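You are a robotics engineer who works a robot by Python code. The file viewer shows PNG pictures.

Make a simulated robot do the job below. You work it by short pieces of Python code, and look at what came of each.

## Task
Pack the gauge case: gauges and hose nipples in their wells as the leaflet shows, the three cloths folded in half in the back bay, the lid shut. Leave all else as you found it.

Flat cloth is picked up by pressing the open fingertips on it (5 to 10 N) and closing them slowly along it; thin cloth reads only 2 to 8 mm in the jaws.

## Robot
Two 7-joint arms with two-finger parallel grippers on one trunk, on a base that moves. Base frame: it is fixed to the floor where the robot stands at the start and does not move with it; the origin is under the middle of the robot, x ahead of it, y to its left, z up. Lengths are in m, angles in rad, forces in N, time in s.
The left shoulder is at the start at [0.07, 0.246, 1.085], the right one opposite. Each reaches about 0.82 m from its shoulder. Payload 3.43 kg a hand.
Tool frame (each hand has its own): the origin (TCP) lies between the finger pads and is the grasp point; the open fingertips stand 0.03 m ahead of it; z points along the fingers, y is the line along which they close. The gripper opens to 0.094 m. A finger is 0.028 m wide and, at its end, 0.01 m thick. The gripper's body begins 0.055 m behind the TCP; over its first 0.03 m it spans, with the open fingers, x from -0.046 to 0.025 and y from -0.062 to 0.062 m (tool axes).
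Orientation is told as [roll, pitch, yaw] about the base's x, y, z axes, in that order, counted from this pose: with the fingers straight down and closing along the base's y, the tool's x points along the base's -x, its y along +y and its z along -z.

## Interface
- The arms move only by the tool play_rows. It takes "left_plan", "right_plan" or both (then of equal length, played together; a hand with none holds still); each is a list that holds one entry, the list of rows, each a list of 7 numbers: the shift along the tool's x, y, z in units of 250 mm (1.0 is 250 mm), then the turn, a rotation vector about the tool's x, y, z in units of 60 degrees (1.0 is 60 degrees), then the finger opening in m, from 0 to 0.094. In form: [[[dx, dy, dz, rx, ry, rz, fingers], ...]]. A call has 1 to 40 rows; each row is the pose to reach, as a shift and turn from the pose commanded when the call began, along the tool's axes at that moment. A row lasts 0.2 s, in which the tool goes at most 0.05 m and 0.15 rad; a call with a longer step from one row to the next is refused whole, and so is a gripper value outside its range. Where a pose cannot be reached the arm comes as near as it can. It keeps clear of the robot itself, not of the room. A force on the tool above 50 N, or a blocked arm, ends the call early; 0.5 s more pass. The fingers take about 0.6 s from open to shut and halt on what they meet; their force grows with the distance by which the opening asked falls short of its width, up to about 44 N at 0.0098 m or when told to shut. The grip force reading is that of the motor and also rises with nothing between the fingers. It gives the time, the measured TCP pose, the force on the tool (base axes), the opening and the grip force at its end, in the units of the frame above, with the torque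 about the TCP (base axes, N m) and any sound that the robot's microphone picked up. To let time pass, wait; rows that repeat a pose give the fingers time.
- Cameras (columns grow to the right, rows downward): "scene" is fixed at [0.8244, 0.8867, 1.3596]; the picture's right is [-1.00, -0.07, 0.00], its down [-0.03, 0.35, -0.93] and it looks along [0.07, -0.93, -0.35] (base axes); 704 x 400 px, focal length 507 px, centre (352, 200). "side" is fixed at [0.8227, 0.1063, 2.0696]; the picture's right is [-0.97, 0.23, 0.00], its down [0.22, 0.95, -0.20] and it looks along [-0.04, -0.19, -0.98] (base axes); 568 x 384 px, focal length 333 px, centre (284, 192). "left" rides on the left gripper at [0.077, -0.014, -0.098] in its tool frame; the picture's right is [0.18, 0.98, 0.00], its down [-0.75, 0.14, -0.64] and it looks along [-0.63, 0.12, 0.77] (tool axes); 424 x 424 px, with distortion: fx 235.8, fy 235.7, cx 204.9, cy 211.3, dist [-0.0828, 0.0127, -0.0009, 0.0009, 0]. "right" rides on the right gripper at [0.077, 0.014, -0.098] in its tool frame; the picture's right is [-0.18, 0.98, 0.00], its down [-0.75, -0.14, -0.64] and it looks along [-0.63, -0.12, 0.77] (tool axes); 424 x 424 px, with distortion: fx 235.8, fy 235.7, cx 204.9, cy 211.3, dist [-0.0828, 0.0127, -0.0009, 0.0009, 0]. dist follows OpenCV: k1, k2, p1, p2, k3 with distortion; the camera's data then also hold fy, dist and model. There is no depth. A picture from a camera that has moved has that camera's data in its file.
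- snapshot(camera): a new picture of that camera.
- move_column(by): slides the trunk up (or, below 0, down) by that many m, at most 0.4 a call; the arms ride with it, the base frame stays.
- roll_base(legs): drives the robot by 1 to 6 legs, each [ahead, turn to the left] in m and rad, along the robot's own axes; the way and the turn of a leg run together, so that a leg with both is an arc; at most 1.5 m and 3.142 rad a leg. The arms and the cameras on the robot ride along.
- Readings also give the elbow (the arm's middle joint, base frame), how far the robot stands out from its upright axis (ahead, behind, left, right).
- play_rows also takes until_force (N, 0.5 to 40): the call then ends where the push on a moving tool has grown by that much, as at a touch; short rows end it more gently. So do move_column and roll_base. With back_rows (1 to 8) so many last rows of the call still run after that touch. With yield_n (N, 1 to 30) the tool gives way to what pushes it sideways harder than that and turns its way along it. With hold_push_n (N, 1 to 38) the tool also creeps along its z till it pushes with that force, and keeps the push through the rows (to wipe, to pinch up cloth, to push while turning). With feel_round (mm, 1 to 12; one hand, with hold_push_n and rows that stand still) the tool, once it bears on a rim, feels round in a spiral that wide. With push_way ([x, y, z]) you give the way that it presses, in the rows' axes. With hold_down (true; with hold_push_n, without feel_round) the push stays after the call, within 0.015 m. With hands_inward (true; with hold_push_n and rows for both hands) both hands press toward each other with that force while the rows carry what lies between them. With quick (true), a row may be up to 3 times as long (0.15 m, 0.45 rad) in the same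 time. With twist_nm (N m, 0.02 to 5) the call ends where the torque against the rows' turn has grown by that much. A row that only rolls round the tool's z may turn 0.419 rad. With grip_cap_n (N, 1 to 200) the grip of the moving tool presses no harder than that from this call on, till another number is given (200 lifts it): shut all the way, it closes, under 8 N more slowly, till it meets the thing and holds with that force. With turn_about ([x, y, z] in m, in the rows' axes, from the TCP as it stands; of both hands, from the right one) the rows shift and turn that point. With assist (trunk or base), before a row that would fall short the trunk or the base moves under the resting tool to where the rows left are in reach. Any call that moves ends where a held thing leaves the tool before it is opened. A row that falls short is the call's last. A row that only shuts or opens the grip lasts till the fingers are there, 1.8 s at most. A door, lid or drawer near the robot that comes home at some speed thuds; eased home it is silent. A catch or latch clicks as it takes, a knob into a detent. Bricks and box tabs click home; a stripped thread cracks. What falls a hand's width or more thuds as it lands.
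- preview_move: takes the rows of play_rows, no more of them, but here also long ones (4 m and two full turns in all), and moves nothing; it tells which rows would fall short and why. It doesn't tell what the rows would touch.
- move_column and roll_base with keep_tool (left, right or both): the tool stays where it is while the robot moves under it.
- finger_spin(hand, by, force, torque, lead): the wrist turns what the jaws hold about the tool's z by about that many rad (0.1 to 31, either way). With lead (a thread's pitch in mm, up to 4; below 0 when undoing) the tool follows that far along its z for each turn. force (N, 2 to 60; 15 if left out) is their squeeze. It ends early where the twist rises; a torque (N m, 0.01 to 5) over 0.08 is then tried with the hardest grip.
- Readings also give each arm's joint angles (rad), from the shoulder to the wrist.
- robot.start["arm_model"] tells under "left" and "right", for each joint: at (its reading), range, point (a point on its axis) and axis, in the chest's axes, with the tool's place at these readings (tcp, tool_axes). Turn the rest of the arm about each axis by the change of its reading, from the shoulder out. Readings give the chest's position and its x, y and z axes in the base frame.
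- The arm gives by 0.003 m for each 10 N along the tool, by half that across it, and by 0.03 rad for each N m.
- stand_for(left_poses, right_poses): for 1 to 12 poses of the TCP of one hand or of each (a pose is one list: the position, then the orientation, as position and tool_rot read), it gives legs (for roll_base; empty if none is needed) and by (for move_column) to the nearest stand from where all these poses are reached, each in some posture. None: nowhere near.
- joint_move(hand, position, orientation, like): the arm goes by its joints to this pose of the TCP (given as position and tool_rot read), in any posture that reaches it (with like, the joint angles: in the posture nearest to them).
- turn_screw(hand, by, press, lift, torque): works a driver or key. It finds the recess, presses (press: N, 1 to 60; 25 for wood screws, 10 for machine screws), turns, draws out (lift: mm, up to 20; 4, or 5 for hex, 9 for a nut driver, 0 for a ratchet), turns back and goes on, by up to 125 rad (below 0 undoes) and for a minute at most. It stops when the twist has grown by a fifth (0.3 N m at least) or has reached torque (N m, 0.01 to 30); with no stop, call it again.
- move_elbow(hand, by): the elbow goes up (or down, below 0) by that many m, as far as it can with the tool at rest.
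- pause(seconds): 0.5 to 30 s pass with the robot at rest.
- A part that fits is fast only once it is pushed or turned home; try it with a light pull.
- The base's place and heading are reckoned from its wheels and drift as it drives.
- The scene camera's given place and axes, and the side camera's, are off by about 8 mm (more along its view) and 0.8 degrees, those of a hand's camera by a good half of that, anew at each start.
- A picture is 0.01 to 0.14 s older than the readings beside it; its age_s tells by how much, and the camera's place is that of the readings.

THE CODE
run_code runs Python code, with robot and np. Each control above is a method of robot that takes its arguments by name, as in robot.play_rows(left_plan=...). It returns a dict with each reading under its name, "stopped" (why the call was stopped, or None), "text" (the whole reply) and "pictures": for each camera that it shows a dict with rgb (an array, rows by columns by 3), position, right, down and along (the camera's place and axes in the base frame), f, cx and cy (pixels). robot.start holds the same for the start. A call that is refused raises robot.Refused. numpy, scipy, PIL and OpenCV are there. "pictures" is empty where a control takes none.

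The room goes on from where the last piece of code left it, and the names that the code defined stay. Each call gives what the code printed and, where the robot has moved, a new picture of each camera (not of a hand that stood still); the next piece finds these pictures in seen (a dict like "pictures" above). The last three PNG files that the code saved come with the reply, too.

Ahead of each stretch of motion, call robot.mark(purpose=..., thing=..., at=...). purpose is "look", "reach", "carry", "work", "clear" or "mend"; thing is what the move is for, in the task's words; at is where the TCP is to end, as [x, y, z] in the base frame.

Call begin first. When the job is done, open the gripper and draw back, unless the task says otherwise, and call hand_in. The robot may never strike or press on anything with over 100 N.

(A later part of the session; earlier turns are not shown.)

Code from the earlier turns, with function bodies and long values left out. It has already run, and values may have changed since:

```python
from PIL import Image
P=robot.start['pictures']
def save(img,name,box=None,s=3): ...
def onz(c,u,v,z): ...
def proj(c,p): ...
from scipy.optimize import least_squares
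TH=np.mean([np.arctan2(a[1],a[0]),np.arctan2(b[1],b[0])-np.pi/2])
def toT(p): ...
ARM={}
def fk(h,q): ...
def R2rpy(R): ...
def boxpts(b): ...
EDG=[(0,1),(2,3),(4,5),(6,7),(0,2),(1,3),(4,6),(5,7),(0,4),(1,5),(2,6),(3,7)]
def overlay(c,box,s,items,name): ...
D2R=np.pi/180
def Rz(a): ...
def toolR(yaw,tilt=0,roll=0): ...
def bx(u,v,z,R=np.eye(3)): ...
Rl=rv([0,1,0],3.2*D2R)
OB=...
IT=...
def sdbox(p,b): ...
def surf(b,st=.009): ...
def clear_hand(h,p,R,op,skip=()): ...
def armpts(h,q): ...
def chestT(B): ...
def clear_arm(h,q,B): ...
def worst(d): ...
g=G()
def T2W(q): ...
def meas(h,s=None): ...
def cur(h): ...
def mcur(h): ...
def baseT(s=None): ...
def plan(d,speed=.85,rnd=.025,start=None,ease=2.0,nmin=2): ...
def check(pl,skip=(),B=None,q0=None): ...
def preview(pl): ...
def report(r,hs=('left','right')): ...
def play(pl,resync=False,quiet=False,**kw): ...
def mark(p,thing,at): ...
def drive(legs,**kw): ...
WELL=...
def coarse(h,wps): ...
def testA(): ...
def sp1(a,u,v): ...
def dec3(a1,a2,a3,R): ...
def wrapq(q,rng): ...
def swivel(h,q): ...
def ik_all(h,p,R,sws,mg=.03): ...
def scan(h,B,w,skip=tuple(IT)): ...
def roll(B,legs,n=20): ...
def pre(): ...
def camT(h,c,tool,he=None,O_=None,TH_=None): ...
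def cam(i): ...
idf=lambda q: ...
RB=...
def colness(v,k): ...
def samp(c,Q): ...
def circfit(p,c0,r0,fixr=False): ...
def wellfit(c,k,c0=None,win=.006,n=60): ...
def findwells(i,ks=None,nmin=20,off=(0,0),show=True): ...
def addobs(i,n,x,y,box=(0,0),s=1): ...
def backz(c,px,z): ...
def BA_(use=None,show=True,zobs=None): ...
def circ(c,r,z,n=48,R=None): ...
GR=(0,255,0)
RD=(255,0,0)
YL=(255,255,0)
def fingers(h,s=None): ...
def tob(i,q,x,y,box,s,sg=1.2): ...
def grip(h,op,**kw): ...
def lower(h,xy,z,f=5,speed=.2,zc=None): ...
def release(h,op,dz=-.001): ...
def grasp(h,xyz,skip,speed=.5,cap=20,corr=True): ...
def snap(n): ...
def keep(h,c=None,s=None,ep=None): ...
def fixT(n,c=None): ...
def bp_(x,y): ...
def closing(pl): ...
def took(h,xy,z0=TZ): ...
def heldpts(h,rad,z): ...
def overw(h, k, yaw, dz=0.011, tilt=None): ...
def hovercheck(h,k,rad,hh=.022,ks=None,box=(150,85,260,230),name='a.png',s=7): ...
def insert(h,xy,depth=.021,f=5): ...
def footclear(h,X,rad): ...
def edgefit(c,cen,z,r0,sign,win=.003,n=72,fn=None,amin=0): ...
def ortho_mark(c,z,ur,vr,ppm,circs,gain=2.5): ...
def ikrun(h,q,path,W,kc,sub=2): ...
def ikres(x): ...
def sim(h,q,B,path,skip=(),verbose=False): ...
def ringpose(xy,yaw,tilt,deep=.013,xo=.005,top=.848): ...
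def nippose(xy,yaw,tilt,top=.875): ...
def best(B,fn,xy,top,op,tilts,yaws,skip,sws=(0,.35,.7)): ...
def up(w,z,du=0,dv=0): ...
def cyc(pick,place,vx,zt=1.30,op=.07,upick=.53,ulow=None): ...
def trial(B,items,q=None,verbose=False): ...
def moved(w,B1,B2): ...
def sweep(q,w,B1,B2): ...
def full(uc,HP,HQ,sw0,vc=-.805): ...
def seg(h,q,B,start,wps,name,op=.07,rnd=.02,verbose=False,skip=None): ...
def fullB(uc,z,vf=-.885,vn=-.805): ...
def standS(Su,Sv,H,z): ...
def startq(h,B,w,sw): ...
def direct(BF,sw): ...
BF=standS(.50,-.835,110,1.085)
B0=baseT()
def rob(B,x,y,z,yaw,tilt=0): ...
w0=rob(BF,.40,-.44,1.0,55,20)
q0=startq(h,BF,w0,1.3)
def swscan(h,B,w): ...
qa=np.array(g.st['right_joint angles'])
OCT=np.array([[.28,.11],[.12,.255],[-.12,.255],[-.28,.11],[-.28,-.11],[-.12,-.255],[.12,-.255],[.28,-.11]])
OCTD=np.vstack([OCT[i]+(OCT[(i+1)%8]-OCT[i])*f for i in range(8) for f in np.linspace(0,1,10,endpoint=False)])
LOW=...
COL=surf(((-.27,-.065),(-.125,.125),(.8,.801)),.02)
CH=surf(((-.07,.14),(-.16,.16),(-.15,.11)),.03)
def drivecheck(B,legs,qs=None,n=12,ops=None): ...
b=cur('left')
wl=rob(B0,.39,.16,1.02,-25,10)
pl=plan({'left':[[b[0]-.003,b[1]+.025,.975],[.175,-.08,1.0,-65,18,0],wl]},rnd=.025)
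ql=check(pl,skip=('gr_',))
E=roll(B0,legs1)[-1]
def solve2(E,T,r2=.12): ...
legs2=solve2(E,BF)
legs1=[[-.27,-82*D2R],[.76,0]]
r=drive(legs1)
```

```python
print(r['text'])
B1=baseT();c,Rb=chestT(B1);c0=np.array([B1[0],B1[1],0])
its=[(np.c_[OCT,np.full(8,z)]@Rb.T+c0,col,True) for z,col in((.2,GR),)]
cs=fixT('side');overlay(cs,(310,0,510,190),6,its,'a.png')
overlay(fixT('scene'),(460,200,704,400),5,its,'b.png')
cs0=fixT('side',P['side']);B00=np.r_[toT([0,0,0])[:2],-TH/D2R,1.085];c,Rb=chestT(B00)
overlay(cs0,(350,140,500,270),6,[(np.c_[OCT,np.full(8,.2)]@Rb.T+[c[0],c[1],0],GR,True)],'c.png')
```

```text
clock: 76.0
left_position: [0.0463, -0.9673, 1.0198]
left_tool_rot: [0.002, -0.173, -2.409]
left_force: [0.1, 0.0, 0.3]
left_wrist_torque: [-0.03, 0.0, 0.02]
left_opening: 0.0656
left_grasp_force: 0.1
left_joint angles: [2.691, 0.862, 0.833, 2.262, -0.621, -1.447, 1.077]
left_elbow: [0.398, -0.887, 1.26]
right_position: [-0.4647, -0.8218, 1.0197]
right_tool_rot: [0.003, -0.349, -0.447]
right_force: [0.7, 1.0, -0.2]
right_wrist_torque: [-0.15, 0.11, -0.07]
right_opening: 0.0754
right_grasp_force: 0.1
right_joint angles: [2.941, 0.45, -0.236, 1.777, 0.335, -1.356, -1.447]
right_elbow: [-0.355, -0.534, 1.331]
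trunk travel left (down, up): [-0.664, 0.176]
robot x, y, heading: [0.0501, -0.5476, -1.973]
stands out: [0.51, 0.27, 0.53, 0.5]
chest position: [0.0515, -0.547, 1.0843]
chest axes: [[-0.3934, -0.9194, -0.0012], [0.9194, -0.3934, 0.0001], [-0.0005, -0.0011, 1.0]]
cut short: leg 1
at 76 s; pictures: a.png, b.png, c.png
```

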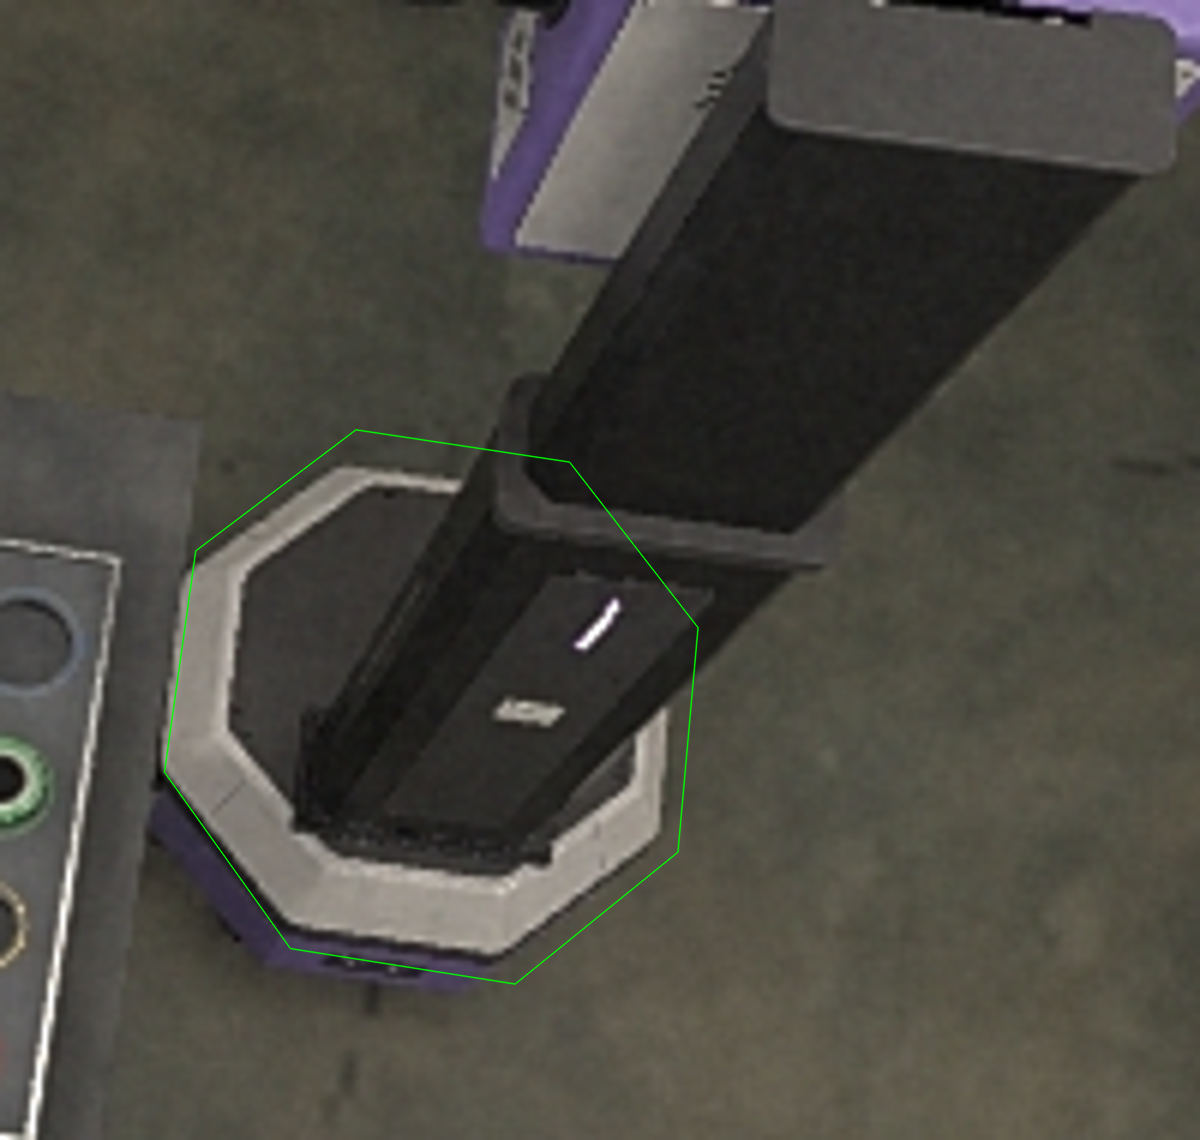

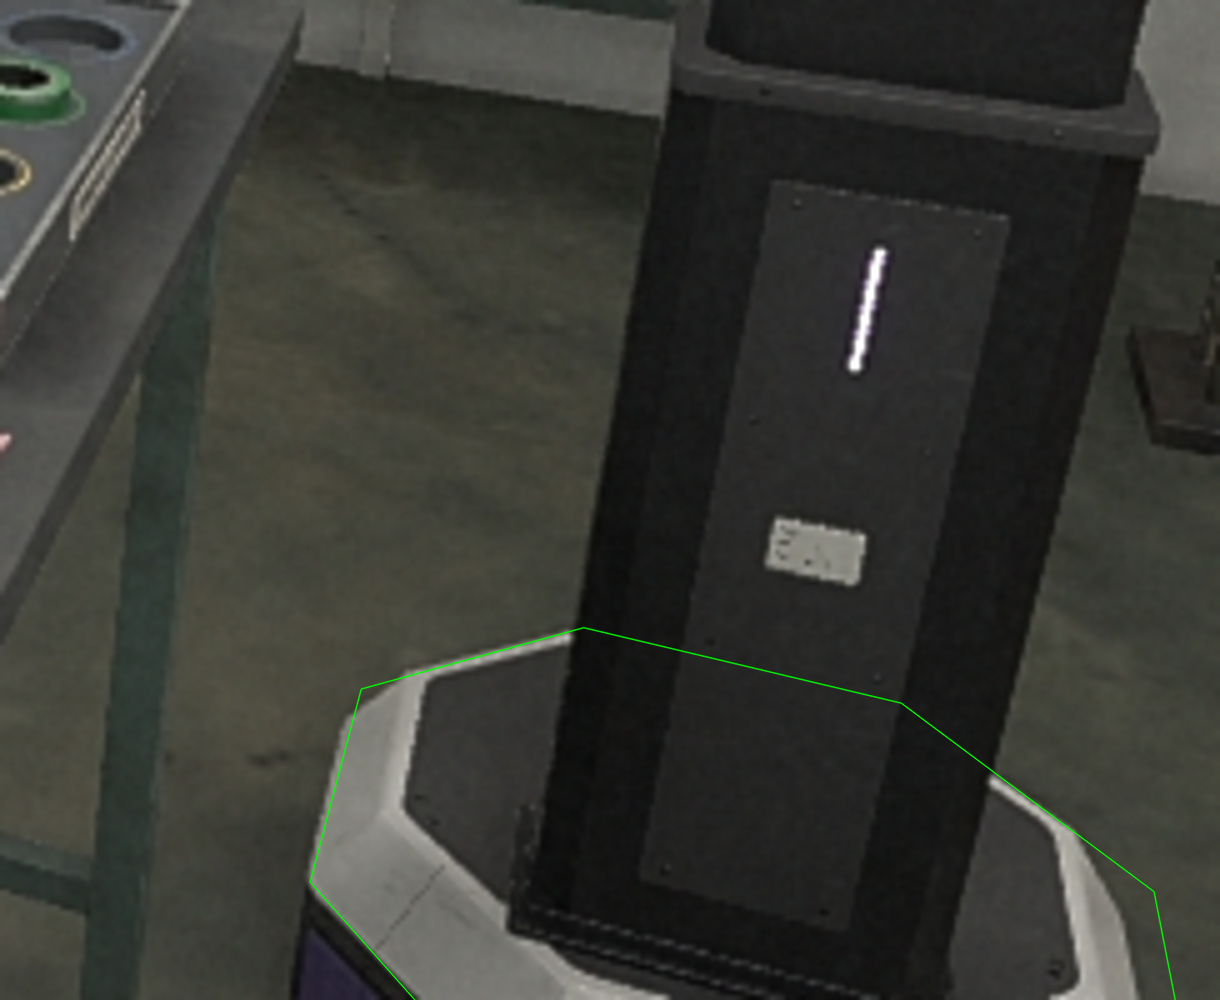

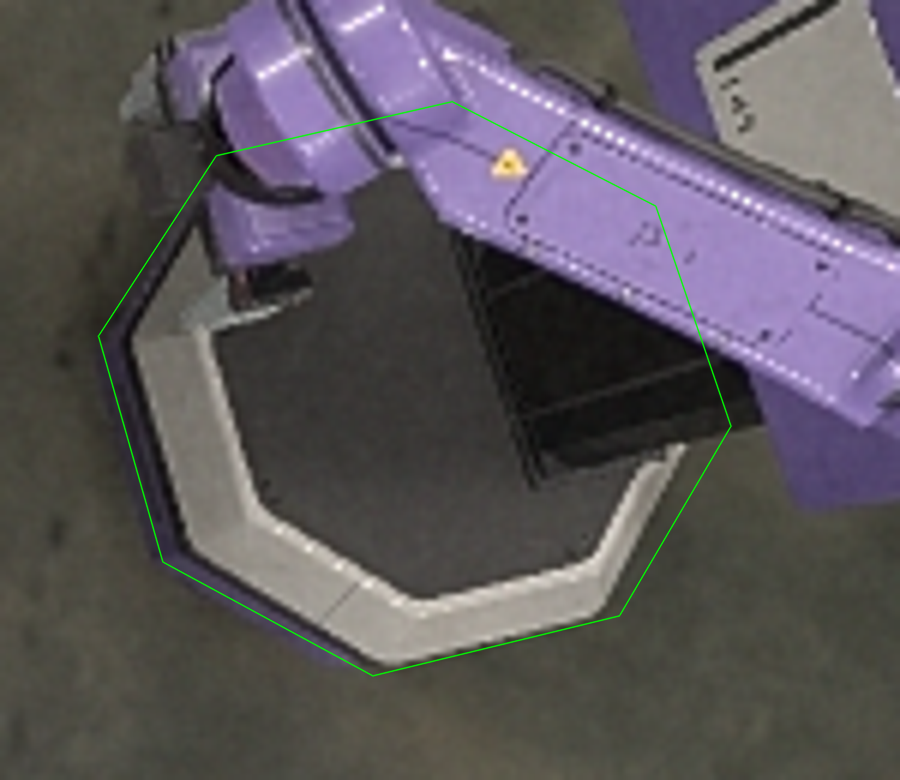

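```python
def jmove(h,w,like):
    p=T2W(w[:3]);R=Rz(g.TH)@toolR(*w[3:6])
    r=robot.joint_move(hand=h,position=[float(a) for a in p],orientation=[float(a) for a in R2rpy(R)],like=[float(a) for a in like])
    g.st=r;g.cmd[h]=(p,R) if np.linalg.norm(p-meas(h)[0])<.004 else meas(h);report(r,[h]);return r
B1=baseT();Bt=B1+[.013,.005,-1,0]
dt=(BF[2]-Bt[2])*D2R
def f2(x): return [[.46,66*D2R],[x[0],x[1]],[.11*abs(dt-66*D2R-x[1]),dt-66*D2R-x[1]]]
s=least_squares(lambda x:roll(Bt,f2(x))[-1,:2]-BF[:2],[.3,0]);legs2=f2(s.x);print(legs2)
drivecheck(Bt,legs2,{'left':np.array(g.st['left_joint angles']),'right':q0})
r=jmove('right',rob(B1,.40,-.44,1.0,55,20),q0)
```

```text
[[0.46, 1.1519173063162575], [np.float64(0.3021093548063368), np.float64(0.09609489311230957)], [np.float64(0.24825954486973173), np.float64(2.2569049533611976)]]
end [  0.293  -0.985 110.   ] {'base': 0.087, 'column': 0.183, 'chest': 0.196, 'bench': 0.078, 'left hand n3': 0.173, 'right arm lid': 0.182, 'right hand lid': 0.149}
right at [ -0.8114  -1.0508   0.9996 -34.9786  20.1108  -0.       0.0754] cmd-meas [ 0.0008 -0.0003  0.0004  0.1616 -0.1108  0.    ] F [ 1.   1.1 -0.4] grip 0.0 q [1.607, 1.765, 1.812, 1.972, -0.623, -1.902, -0.096]
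t 79.6 base [ -0.3719  -0.6481 -89.8245   1.084 ]
at 80 s; pictures: scene, right, side
```

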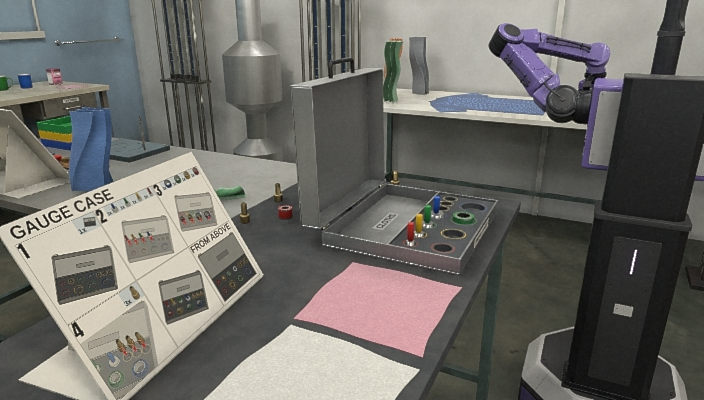

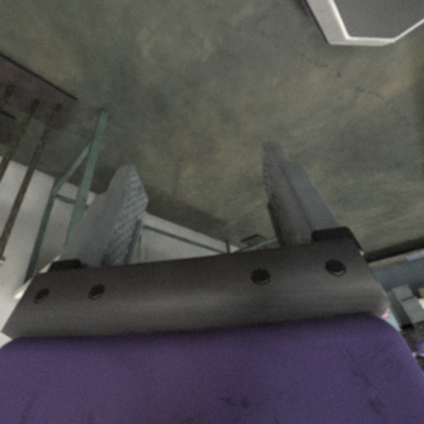

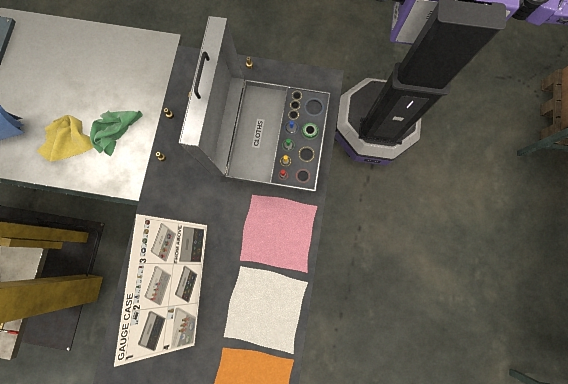

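```python
g.ep=2;g.EP[2]=(g.O.copy(),g.TH);i=keep('right');c=cam(i)
print('bench leg',onz(c,104,112,0),'stand corner',onz(c,77,98,0.02));g.pics.pop()
r=drive(legs2)
g.ep=3;g.EP[3]=(g.O.copy(),g.TH)
```

```text
bench leg [-0.6643 -1.8461  0.    ] stand corner [-0.8028 -1.8396  0.02  ]
left at [-0.0073 -0.6808  1.0204 87.9209  9.9695  0.1146  0.0656] cmd-meas [-0.0005  0.0027 -0.0008 -0.1178 -0.0841 -0.1148] F [0.  0.  0.5] grip 0.1 q [2.697, 0.862, 0.826, 2.264, -0.621, -1.443, 1.073]
right at [  0.5419  -0.4357   1.0001 167.8485  20.1108   0.       0.0754] cmd-meas [-0.0008 -0.0001  0.0004  0.1616 -0.1108  0.    ] F [ 0.  -0.9 -0.7] grip 0.1 q [1.611, 1.765, 1.81, 1.974, -0.621, -1.904, -0.096]
t 89.9 base [  0.2921  -0.9762 112.8615   1.0841] {'cut short': 'leg 1, 3'}
at 90 s; pictures: scene, right, left, side
```

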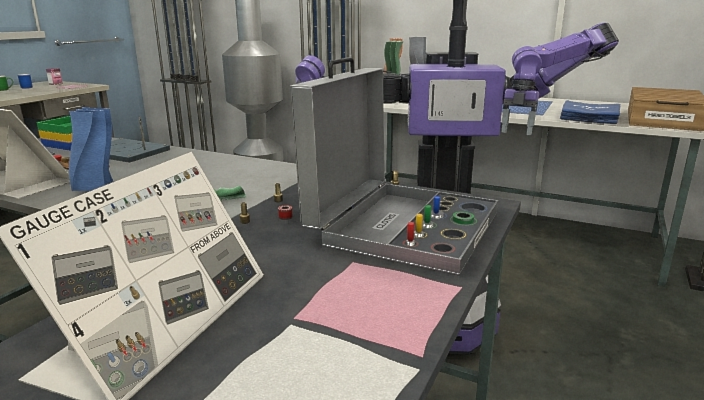

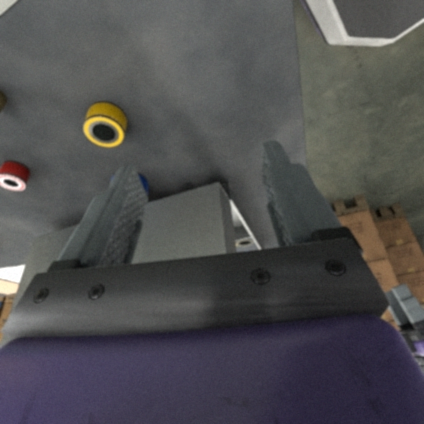

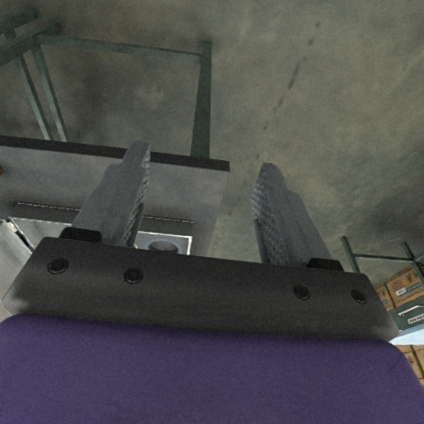

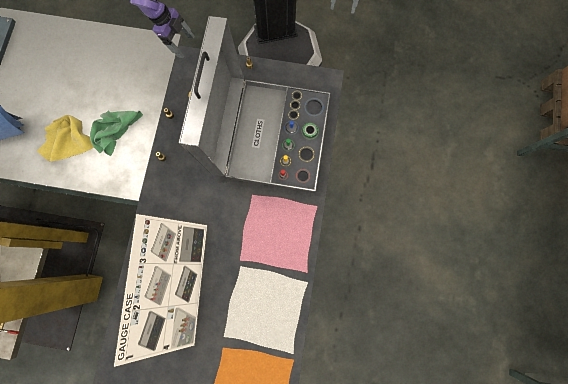

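```python
iL=keep('left');iR=keep('right');print(iL,iR)
def cross(p,s=.004): p=np.array(p);return [([p-[s,0,0],p+[s,0,0]],RD,False),([p-[0,s,0],p+[0,s,0]],RD,False)]
its=sum([cross(g.PT[n]) for n in('table nr','case near-right top','case far-right')],[])+[(circ(WELL['br'],RB['br'],g.ZW),GR,True)]
overlay(cam(iL),(0,130,250,270),6,its,'a.png')
its=[(circ(IT[k],IT[k][2],.848),GR,True) for k in('yr','rr','br')]+cross(g.PT['case far-right'])
overlay(cam(iR),(0,80,280,270),5,its,'b.png')
save(g.pics[12]['c']['rgb'],'c.png',(80,210,160,280),10)
```

```text
21 22
at 90 s; pictures: a.png, b.png, c.png
```

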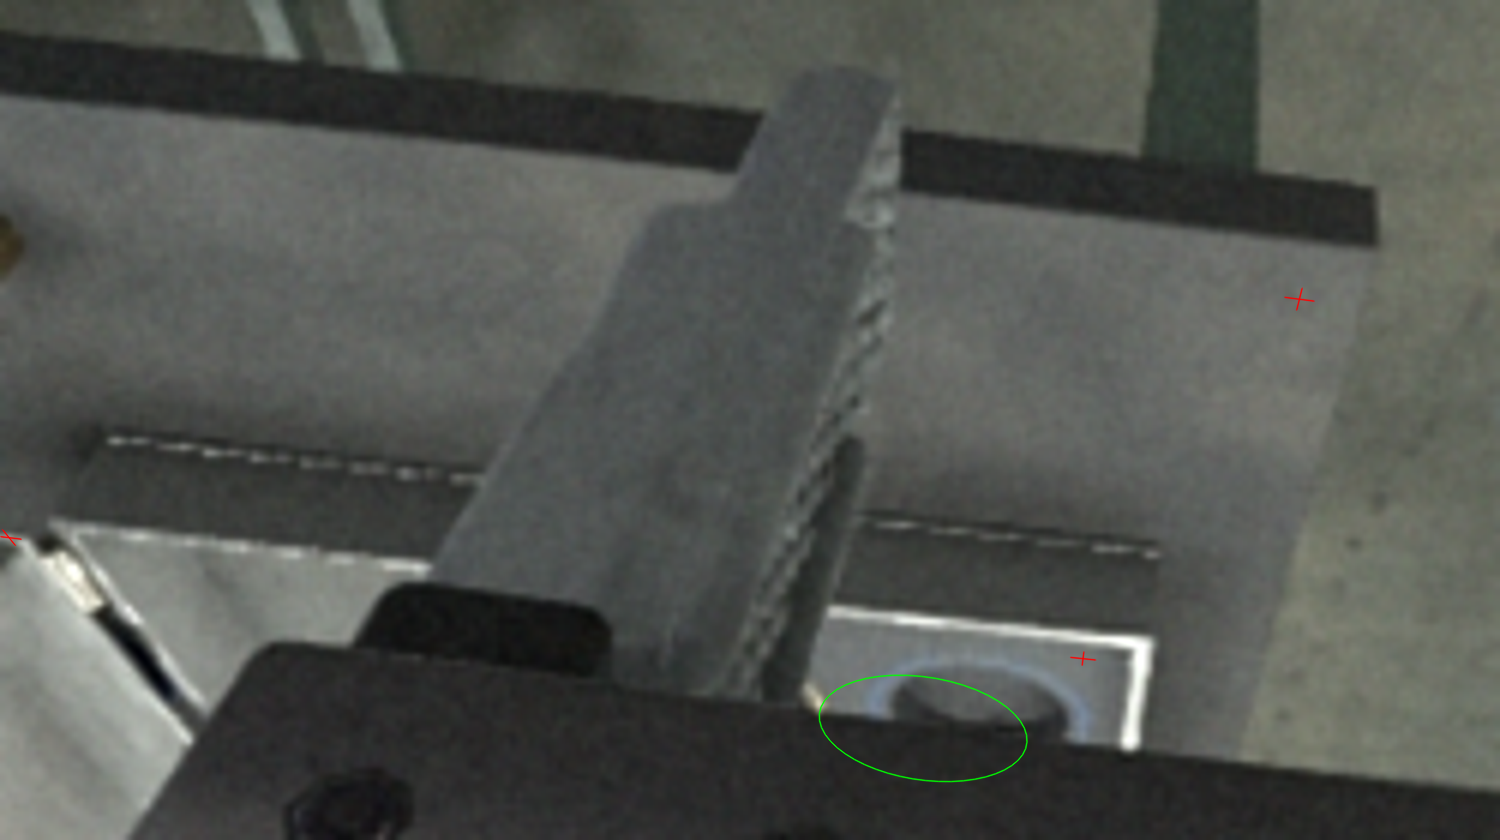

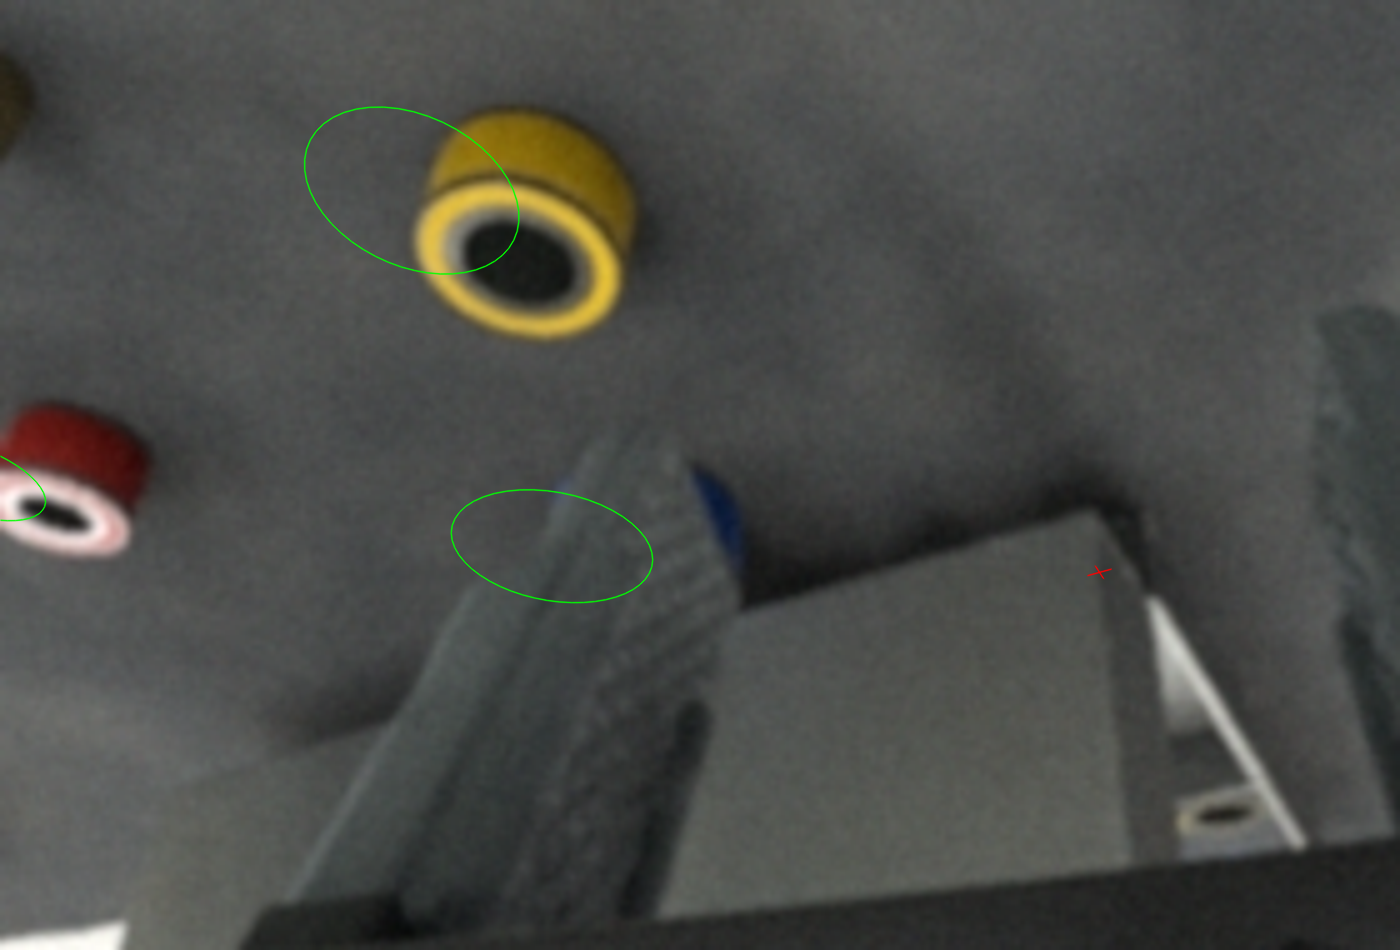

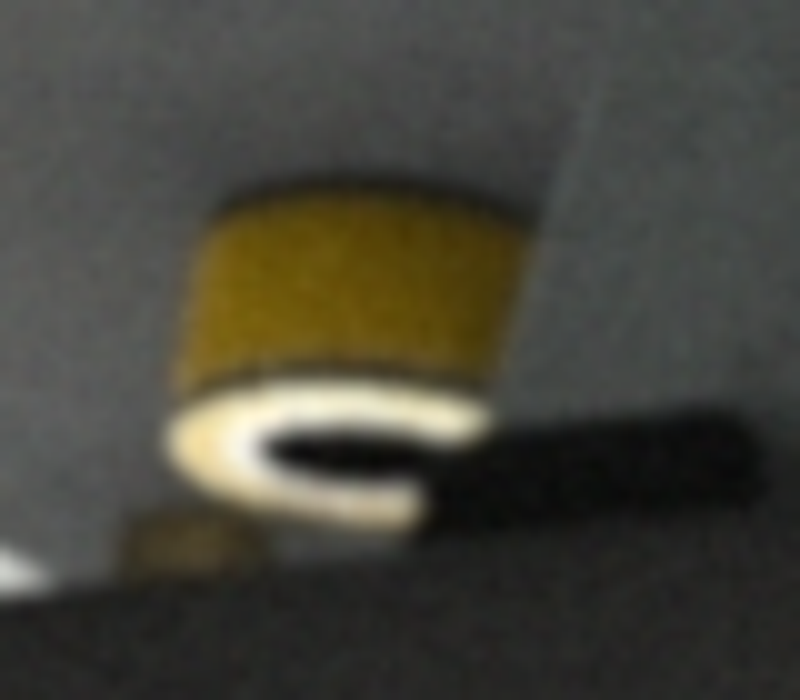

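```python
addobs(21,'table nr',1379,246,(0,130),6);addobs(21,'case near-right top',1148,640,(0,130),6);addobs(21,'case far-right',50,523,(0,130),6)
g.PT['yr top']=np.array([.528,-.305,.848]);g.PT['rr top']=np.array([.52,-.11,.848])
g.fobs['rr top']=[('scene',200+340/4-.5,130+311/4-.5)]
addobs(22,'yr top',519,260,(0,80),5);addobs(22,'rr top',54,513,(0,80),5);addobs(22,'case far-right',1152,597,(0,80),5)
addobs(12,'yr top',372,455,(80,210),10);addobs(3,'yr top',622,667,(60,100),5)
g.zobs+=[('yr top',.848,.0007),('rr top',.848,.0007)]
USE=[i for i,p in enumerate(g.pics) if p['obs'] or p.get('arcs')]
BA_(USE)
for n in('yr top','rr top','nip1','nip2','nip3','case far-right'): print(n,g.PT[n])
print(baseT(),mcur('right'),mcur('left'))
c=cam(22);print('lid back corner',onz(c,1095/5-.5,80+510/5-.5,.858),onz(c,745/5-.5,80+607/5-.5,.858),onz(c,390/5,80+722/5,.858))
IT['yr']=(*g.PT['yr top'][:2],.0225,.028);IT['rr']=(*g.PT['rr top'][:2],.019,.028)
its=[(circ(IT[k],IT[k][2],z),GR,True) for k in('yr','rr','br') for z in(.82,.848)]
p=boxpts([(-1,1)]*3)*OB['lid'][1]@OB['lid'][2].T+OB['lid'][0]
its+=[(p[e[0]]+np.linspace(0,1,20)[:,None]*(p[e[1]]-p[e[0]]),YL,False) for e in EDG if min(p[e[0]][2],p[e[1]][2])<1]
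its=[(np.array([x for x in a if x[2]<1.0]),b_,c_) for a,b_,c_ in its]
overlay(c,(0,80,280,270),5,its,'a.png')
its=[(circ(IT['br'],.03,z),GR,True) for z in(.82,.848)]
overlay(cam(10),(150,160,260,260),8,its,'b.png');overlay(cam(12),(150,200,260,280),8,its,'c.png')
```

```text
rms 0.45 ZW 0.8526 +- 0.0006
left [-3.1  0.6  1.  -5.2 -1.   0.6] +- [0.5 0.5 0.6 1.3 1.3 1.2]
right [-2.1  3.2  1.5  4.  -3.6 -3.8] +- [0.7 0.6 0.7 1.7 1.5 1.3]
{1: (array([ 0.0015, -0.0005]), np.float64(-0.0117)), 3: (array([-0.0166, -0.0007]), np.float64(-0.0174))}
max pic slack [0.0003 0.0002 0.0003 0.0003 0.0005 0.0003]
yr top [ 0.5269 -0.3042  0.8484]
rr top [ 0.5171 -0.1102  0.8477]
nip1 [ 0.6007 -0.0349  0.8738]
nip2 [ 0.6127 -0.2119  0.8726]
nip3 [ 0.3406 -0.4771  0.8748]
case far-right [ 0.3393 -0.393   0.8578]
[  0.3138  -0.9666 113.1804   1.0841] [  0.5606  -0.4248   1.0001 168.1674  20.1108   0.       0.0754] [ 0.0128 -0.673   1.0204 88.2397  9.9695  0.1146  0.0656]
lid back corner [ 0.3907 -0.3917  0.858 ] [ 0.3926 -0.2736  0.858 ] [ 0.3846 -0.112   0.858 ]
at 90 s; pictures: a.png, b.png, c.png
```

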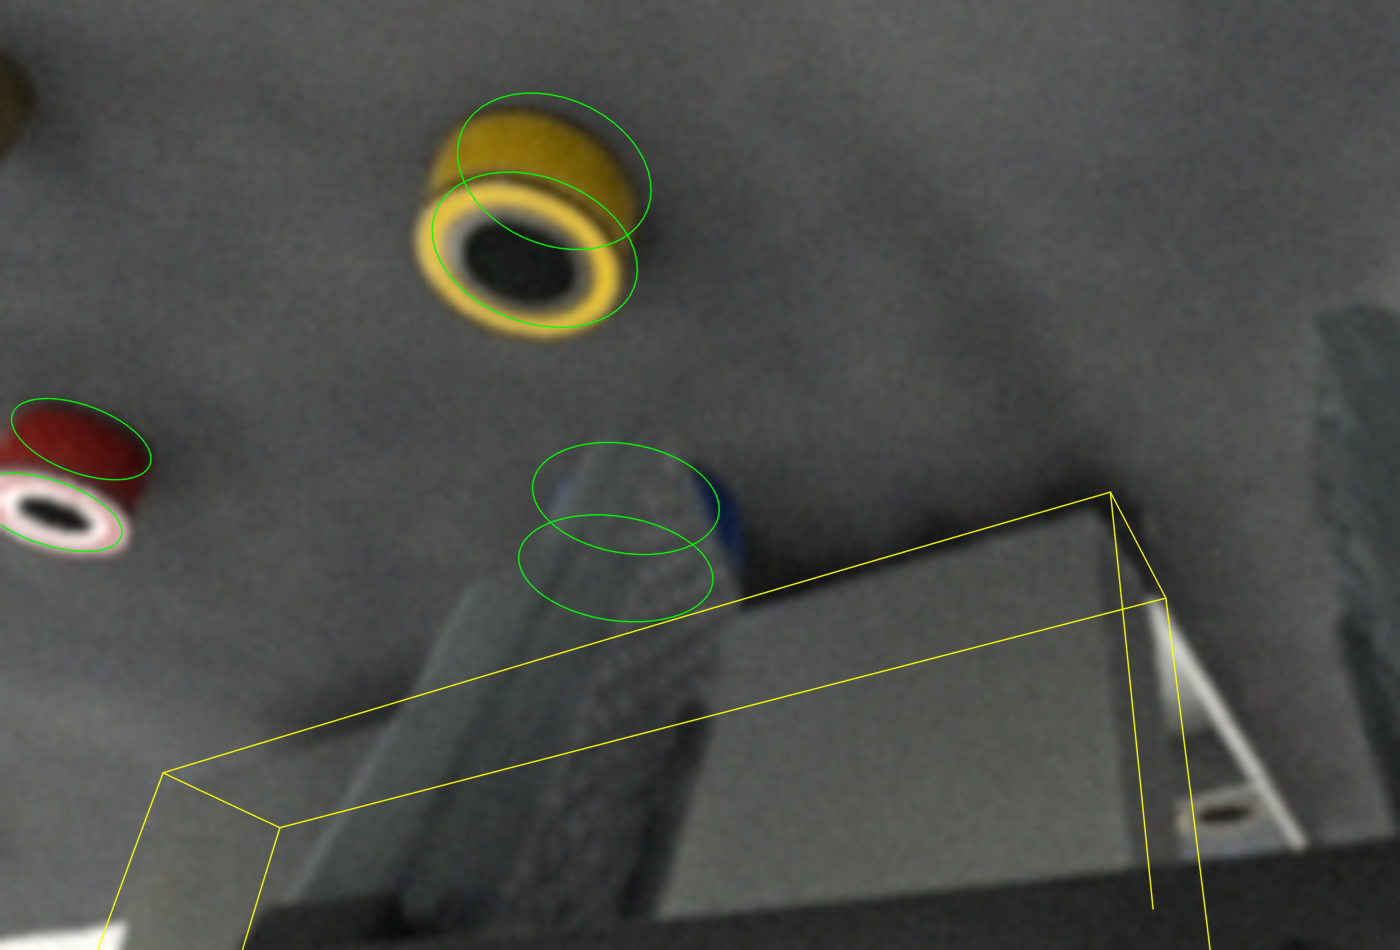

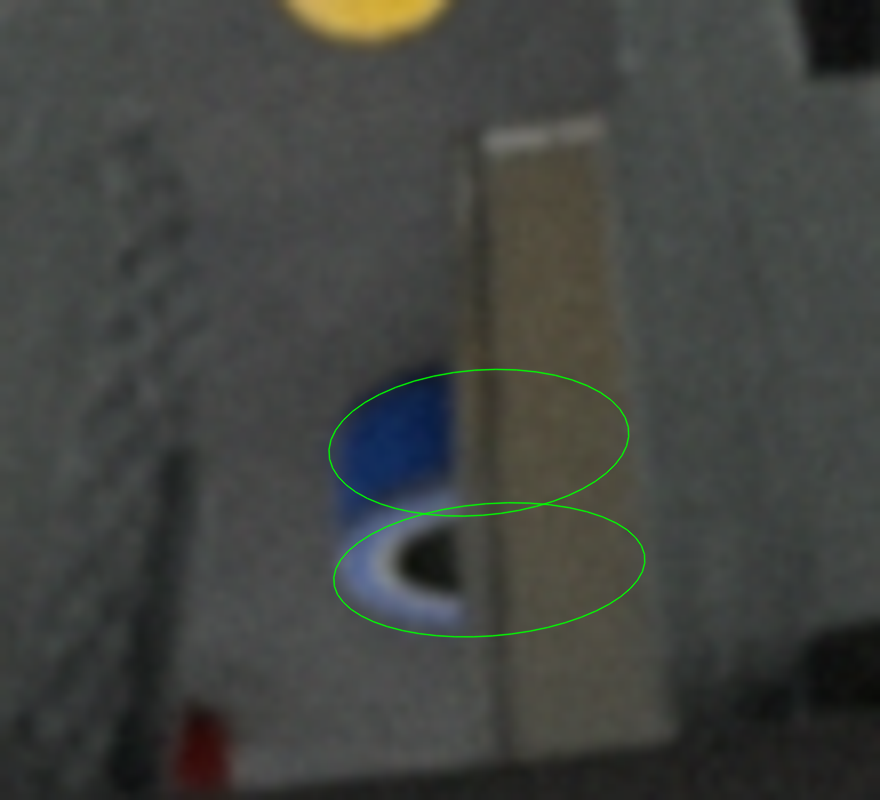

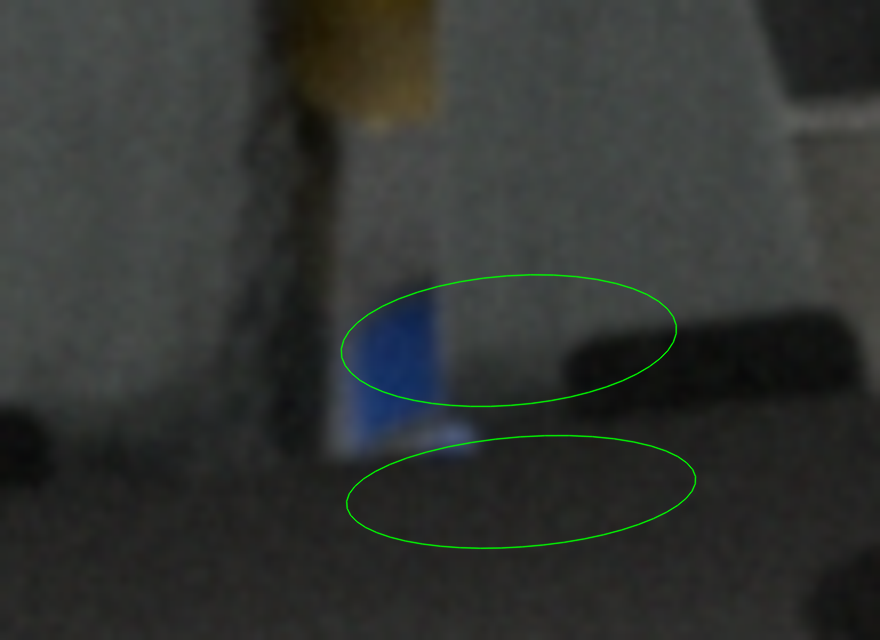

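```python
BA_(USE);BA_(USE)
def resid(ids):
    for i in ids:
        for n,uv in g.pics[i]['obs'].items(): print(i,n,(proj(cam(i),g.PT[n])-uv).round(2))
resid([3,10,12,21,22])
for n in('yr top','rr top','nip1','nip2','nip3','case far-right'): print(n,g.PT[n])
print(baseT())
```

```text
rms 0.3 ZW 0.8529 +- 0.0006
left [-2.8  0.4  0.6 -5.3 -0.6 -0.6] +- [0.5 0.5 0.6 1.3 1.2 1.1]
right [-2.5  3.2  1.3  4.6 -4.6 -5.4] +- [0.6 0.6 0.6 1.6 1.4 1.2]
{1: (array([ 0.0013, -0.0002]), np.float64(-0.0123)), 3: (array([-0.0289, -0.0053]), np.float64(0.0031))}
max pic slack [0.0003 0.0002 0.0003 0.0003 0.0004 0.0001]
rms 0.3 ZW 0.8529 +- 0.0006
left [-2.8  0.4  0.6 -5.3 -0.6 -0.6] +- [0.5 0.5 0.6 1.3 1.2 1.1]
right [-2.5  3.2  1.3  4.6 -4.5 -5.4] +- [0.6 0.6 0.6 1.6 1.4 1.2]
{1: (array([ 0.0013, -0.0002]), np.float64(-0.0122)), 3: (array([-0.0291, -0.0053]), np.float64(0.0035))}
max pic slack [0.0003 0.0002 0.0003 0.0003 0.0004 0.0001]
3 nip3 [0.49 0.15]
3 yr top [1.79 0.11]
10 nip3 [ 0.14 -0.06]
10 case far-right [0.53 0.18]
12 yr top [-0.55  0.11]
21 table nr [-0.23  0.29]
21 case near-right top [ 0.15 -0.34]
21 case far-right [-0.   -0.03]
22 yr top [0.19 0.04]
22 rr top [-0.01  0.15]
22 case far-right [-0.05 -0.55]
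yr top [ 0.5293 -0.3009  0.8478]
rr top [ 0.522  -0.1109  0.8476]
nip1 [ 0.6008 -0.0341  0.8741]
nip2 [ 0.6129 -0.2111  0.8733]
nip3 [ 0.3412 -0.4766  0.8754]
case far-right [ 0.3397 -0.3918  0.8581]
[  0.3032  -0.9639 111.9829   1.0841]
at 90 s; pictures: none, as the robot has not moved
```

```python
for k,n in(('yr','yr top'),('rr','rr top'),('n1','nip1'),('n2','nip2'),('n3','nip3')): IT[k]=(*g.PT[n][:2],*IT[k][2:])
IT['br']=(.414,-.243,.030,.028)
pk=ringpose(IT['br'],180,30)
pl=plan({'right':[[.52,-.3,.965,178,28,0,.082],[pk[0]+.04,pk[1],.915,180,30,0]]},rnd=.025,speed=.75)
check(pl);pv=preview(pl);print(pv);assert 'every' in pv
mark('reach','blue ring gauge',pk)
r=play(pl)
i=keep('right');c=cam(i);print(i)
def lidlines():
    p=boxpts([(-1,1)]*3)*OB['lid'][1]@OB['lid'][2].T+OB['lid'][0];lo=p[p[:,2]<1];bk=lo[lo[:,0]>.37]
    return [(bk[0]+np.linspace(0,1,30)[:,None]*(bk[1]-bk[0]),YL,False)]
overlay(c,(90,50,310,260),5,[(circ(IT['br'],.03,z),GR,True) for z in(.82,.848)]+lidlines()+fingers('right'),'a.png')
```

```text
right 9 rows; ik err ('lim', (0.57, 4), 'L', 0.402, 0.567, 'sw', 1.51) arm ('lid', 0.097) hand ('lid', 0.04) q [ 1.62  1.06  1.47  1.08 -0.55 -1.6  -0.76]
every row is in reach
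right at [  0.4657  -0.2426   0.9147 179.6895  30.0803   0.4011   0.0814] cmd-meas [-0.001  -0.0004  0.0003  0.3105 -0.0803 -0.4011] F [ 0.  -1.6 -0.6] grip 0.0 q [1.477, 1.056, 1.71, 1.072, -0.639, -1.682, -0.696]
t 92.2 base [  0.3028  -0.9635 111.9657   1.084 ] {"right joints allow a turn about the tool's z of": [3.84, -2.443]}
23
at 92 s; pictures: scene, right, side, a.png
```

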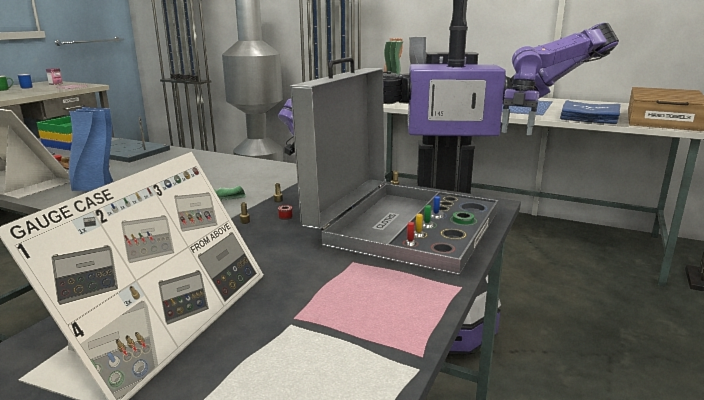

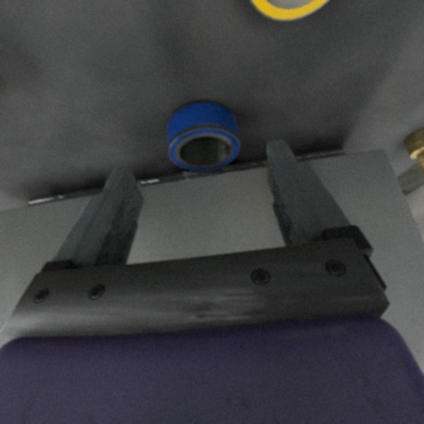

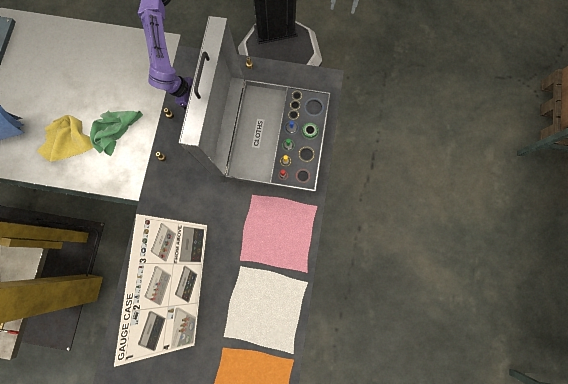

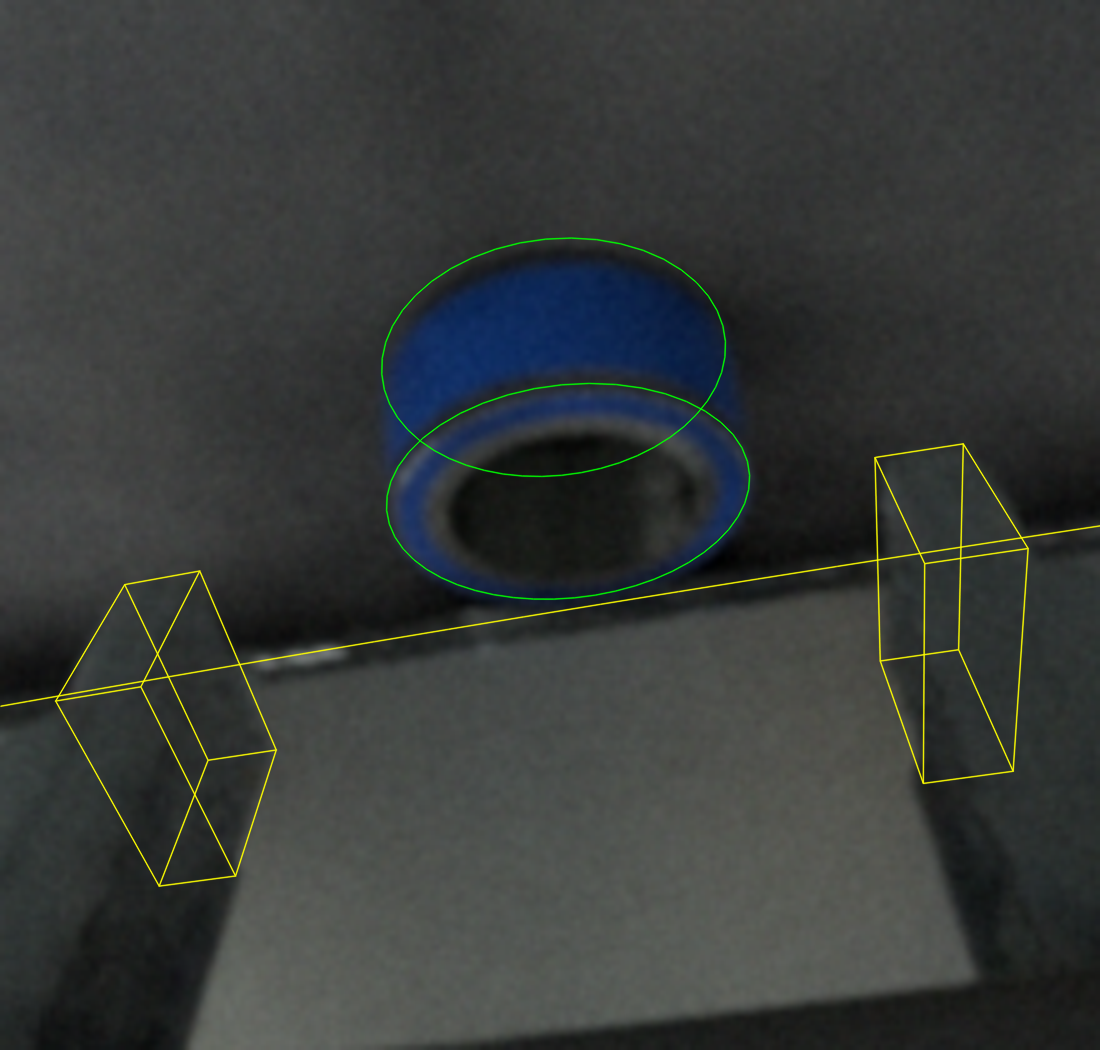

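```python
f=edgefit(c,IT['br'],.848,.020,1);print(f)
bq=f[0];ur=(bq[0]-.045,bq[0]+.045);vr=(bq[1]-.045,bq[1]+.045)
Image.fromarray(np.hstack([ortho_mark(c,z,ur,vr,6000,[(bq,.030,RD),(bq,.02,RD)][:n],3) for z,n in((.848,2),(.82,1))])).save('a.png')
print('lid edge',[onz(c,90+x/5-.5,50+y/5-.5,.856) for x,y in((262,685),(600,628),(865,587))])
for xo in(.005,0,-.004):
  for tl in(30,34):
    pk=ringpose(bq,180,tl,xo=xo);d=clear_hand('right',np.array(pk[:3]),toolR(*pk[3:6]),.08,('br',));print(xo,tl,{k:round(float(d[k]),3) for k in('lid','table','yr','n2')})
```

```text
(array([ 0.4119, -0.2434]), np.float64(0.020767567609579502), 47, 0.00014882305961436628)
lid edge [array([ 0.3848, -0.1768,  0.856 ]), array([ 0.3854, -0.2434,  0.856 ]), array([ 0.3851, -0.2923,  0.856 ])]
0.005 30 {'lid': 0.006, 'table': 0.07, 'yr': 0.045, 'n2': 0.054}
0.005 34 {'lid': 0.007, 'table': 0.06, 'yr': 0.036, 'n2': 0.045}
0 30 {'lid': 0.011, 'table': 0.068, 'yr': 0.044, 'n2': 0.049}
0 34 {'lid': 0.012, 'table': 0.057, 'yr': 0.036, 'n2': 0.041}
-0.004 30 {'lid': 0.015, 'table': 0.066, 'yr': 0.043, 'n2': 0.046}
-0.004 34 {'lid': 0.016, 'table': 0.055, 'yr': 0.036, 'n2': 0.038}
at 92 s; pictures: a.png
```

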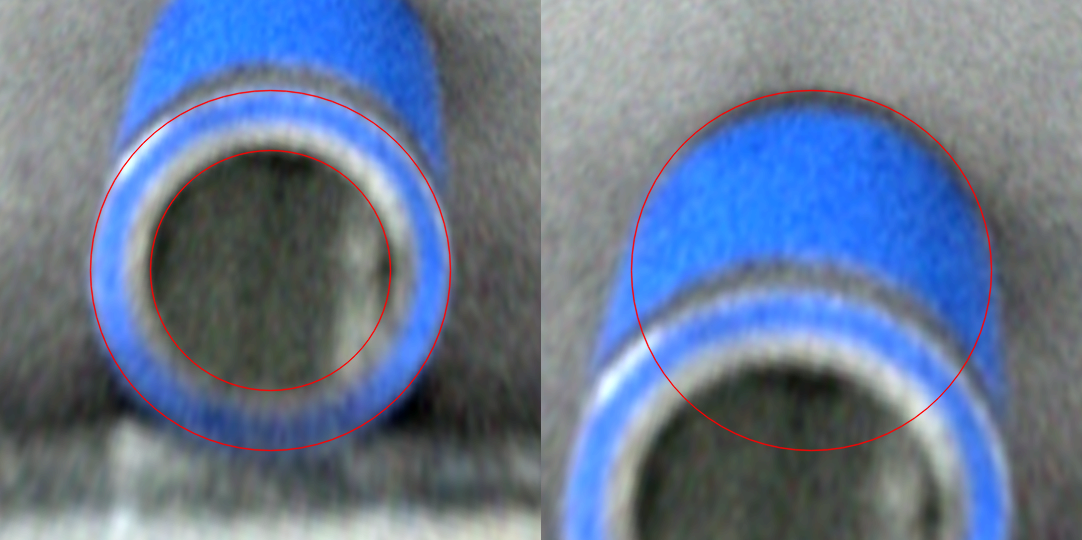

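```python
OB['lid']=(np.array([.375,-.195,1.029]),np.array([.027,.201,.171]),Rl)
pk=ringpose(bq,180,30,deep=.0125,xo=.003)
r=grasp('right',pk[:3],('br',),speed=.45,cap=30)
took('right',bq)
i=keep('right');c=cam(i)
overlay(c,(120,60,280,230),6,[(heldpts('right',.03,0),RD,True),(heldpts('right',.03,.028),RD,True),(heldpts('right',.0205,.028),RD,True)],'a.png')
print(edgefit(c,bq,.848,.0205,1))
```

```text
right 5 rows; ik err ('lim', (0.89, 3), 'L', 0.565, 0.566, 'sw', 1.51) arm ('lid', 0.062) hand ('lid', 0.01) q [ 1.48  0.99  1.53  1.08 -0.65 -1.46 -0.78]
right at [  0.4244  -0.2428   0.8627 179.6895  30.0803   0.2865   0.0597] cmd-meas [-0.0009 -0.0008  0.0005  0.3105 -0.0803 -0.2865] F [ 0.4 -2.1  0.3] grip 28.8 q [1.407, 0.983, 1.663, 1.072, -0.702, -1.511, -0.75]
t 94.4 base [  0.3028  -0.9636 111.9657   1.084 ] {'left_mean force': [0.2, -0.36, 0.08], 'right_mean force': [-0.51, -1.53, -0.32], "right joints allow a turn about the tool's z of": [4.363, -2.269]}
in tool [0.0105 0.0004 0.0433]
(array([ 0.4124, -0.2432]), np.float64(0.020481673688303375), 62, 0.00021684587653376082)
at 94 s; pictures: scene, right, side, a.png
```

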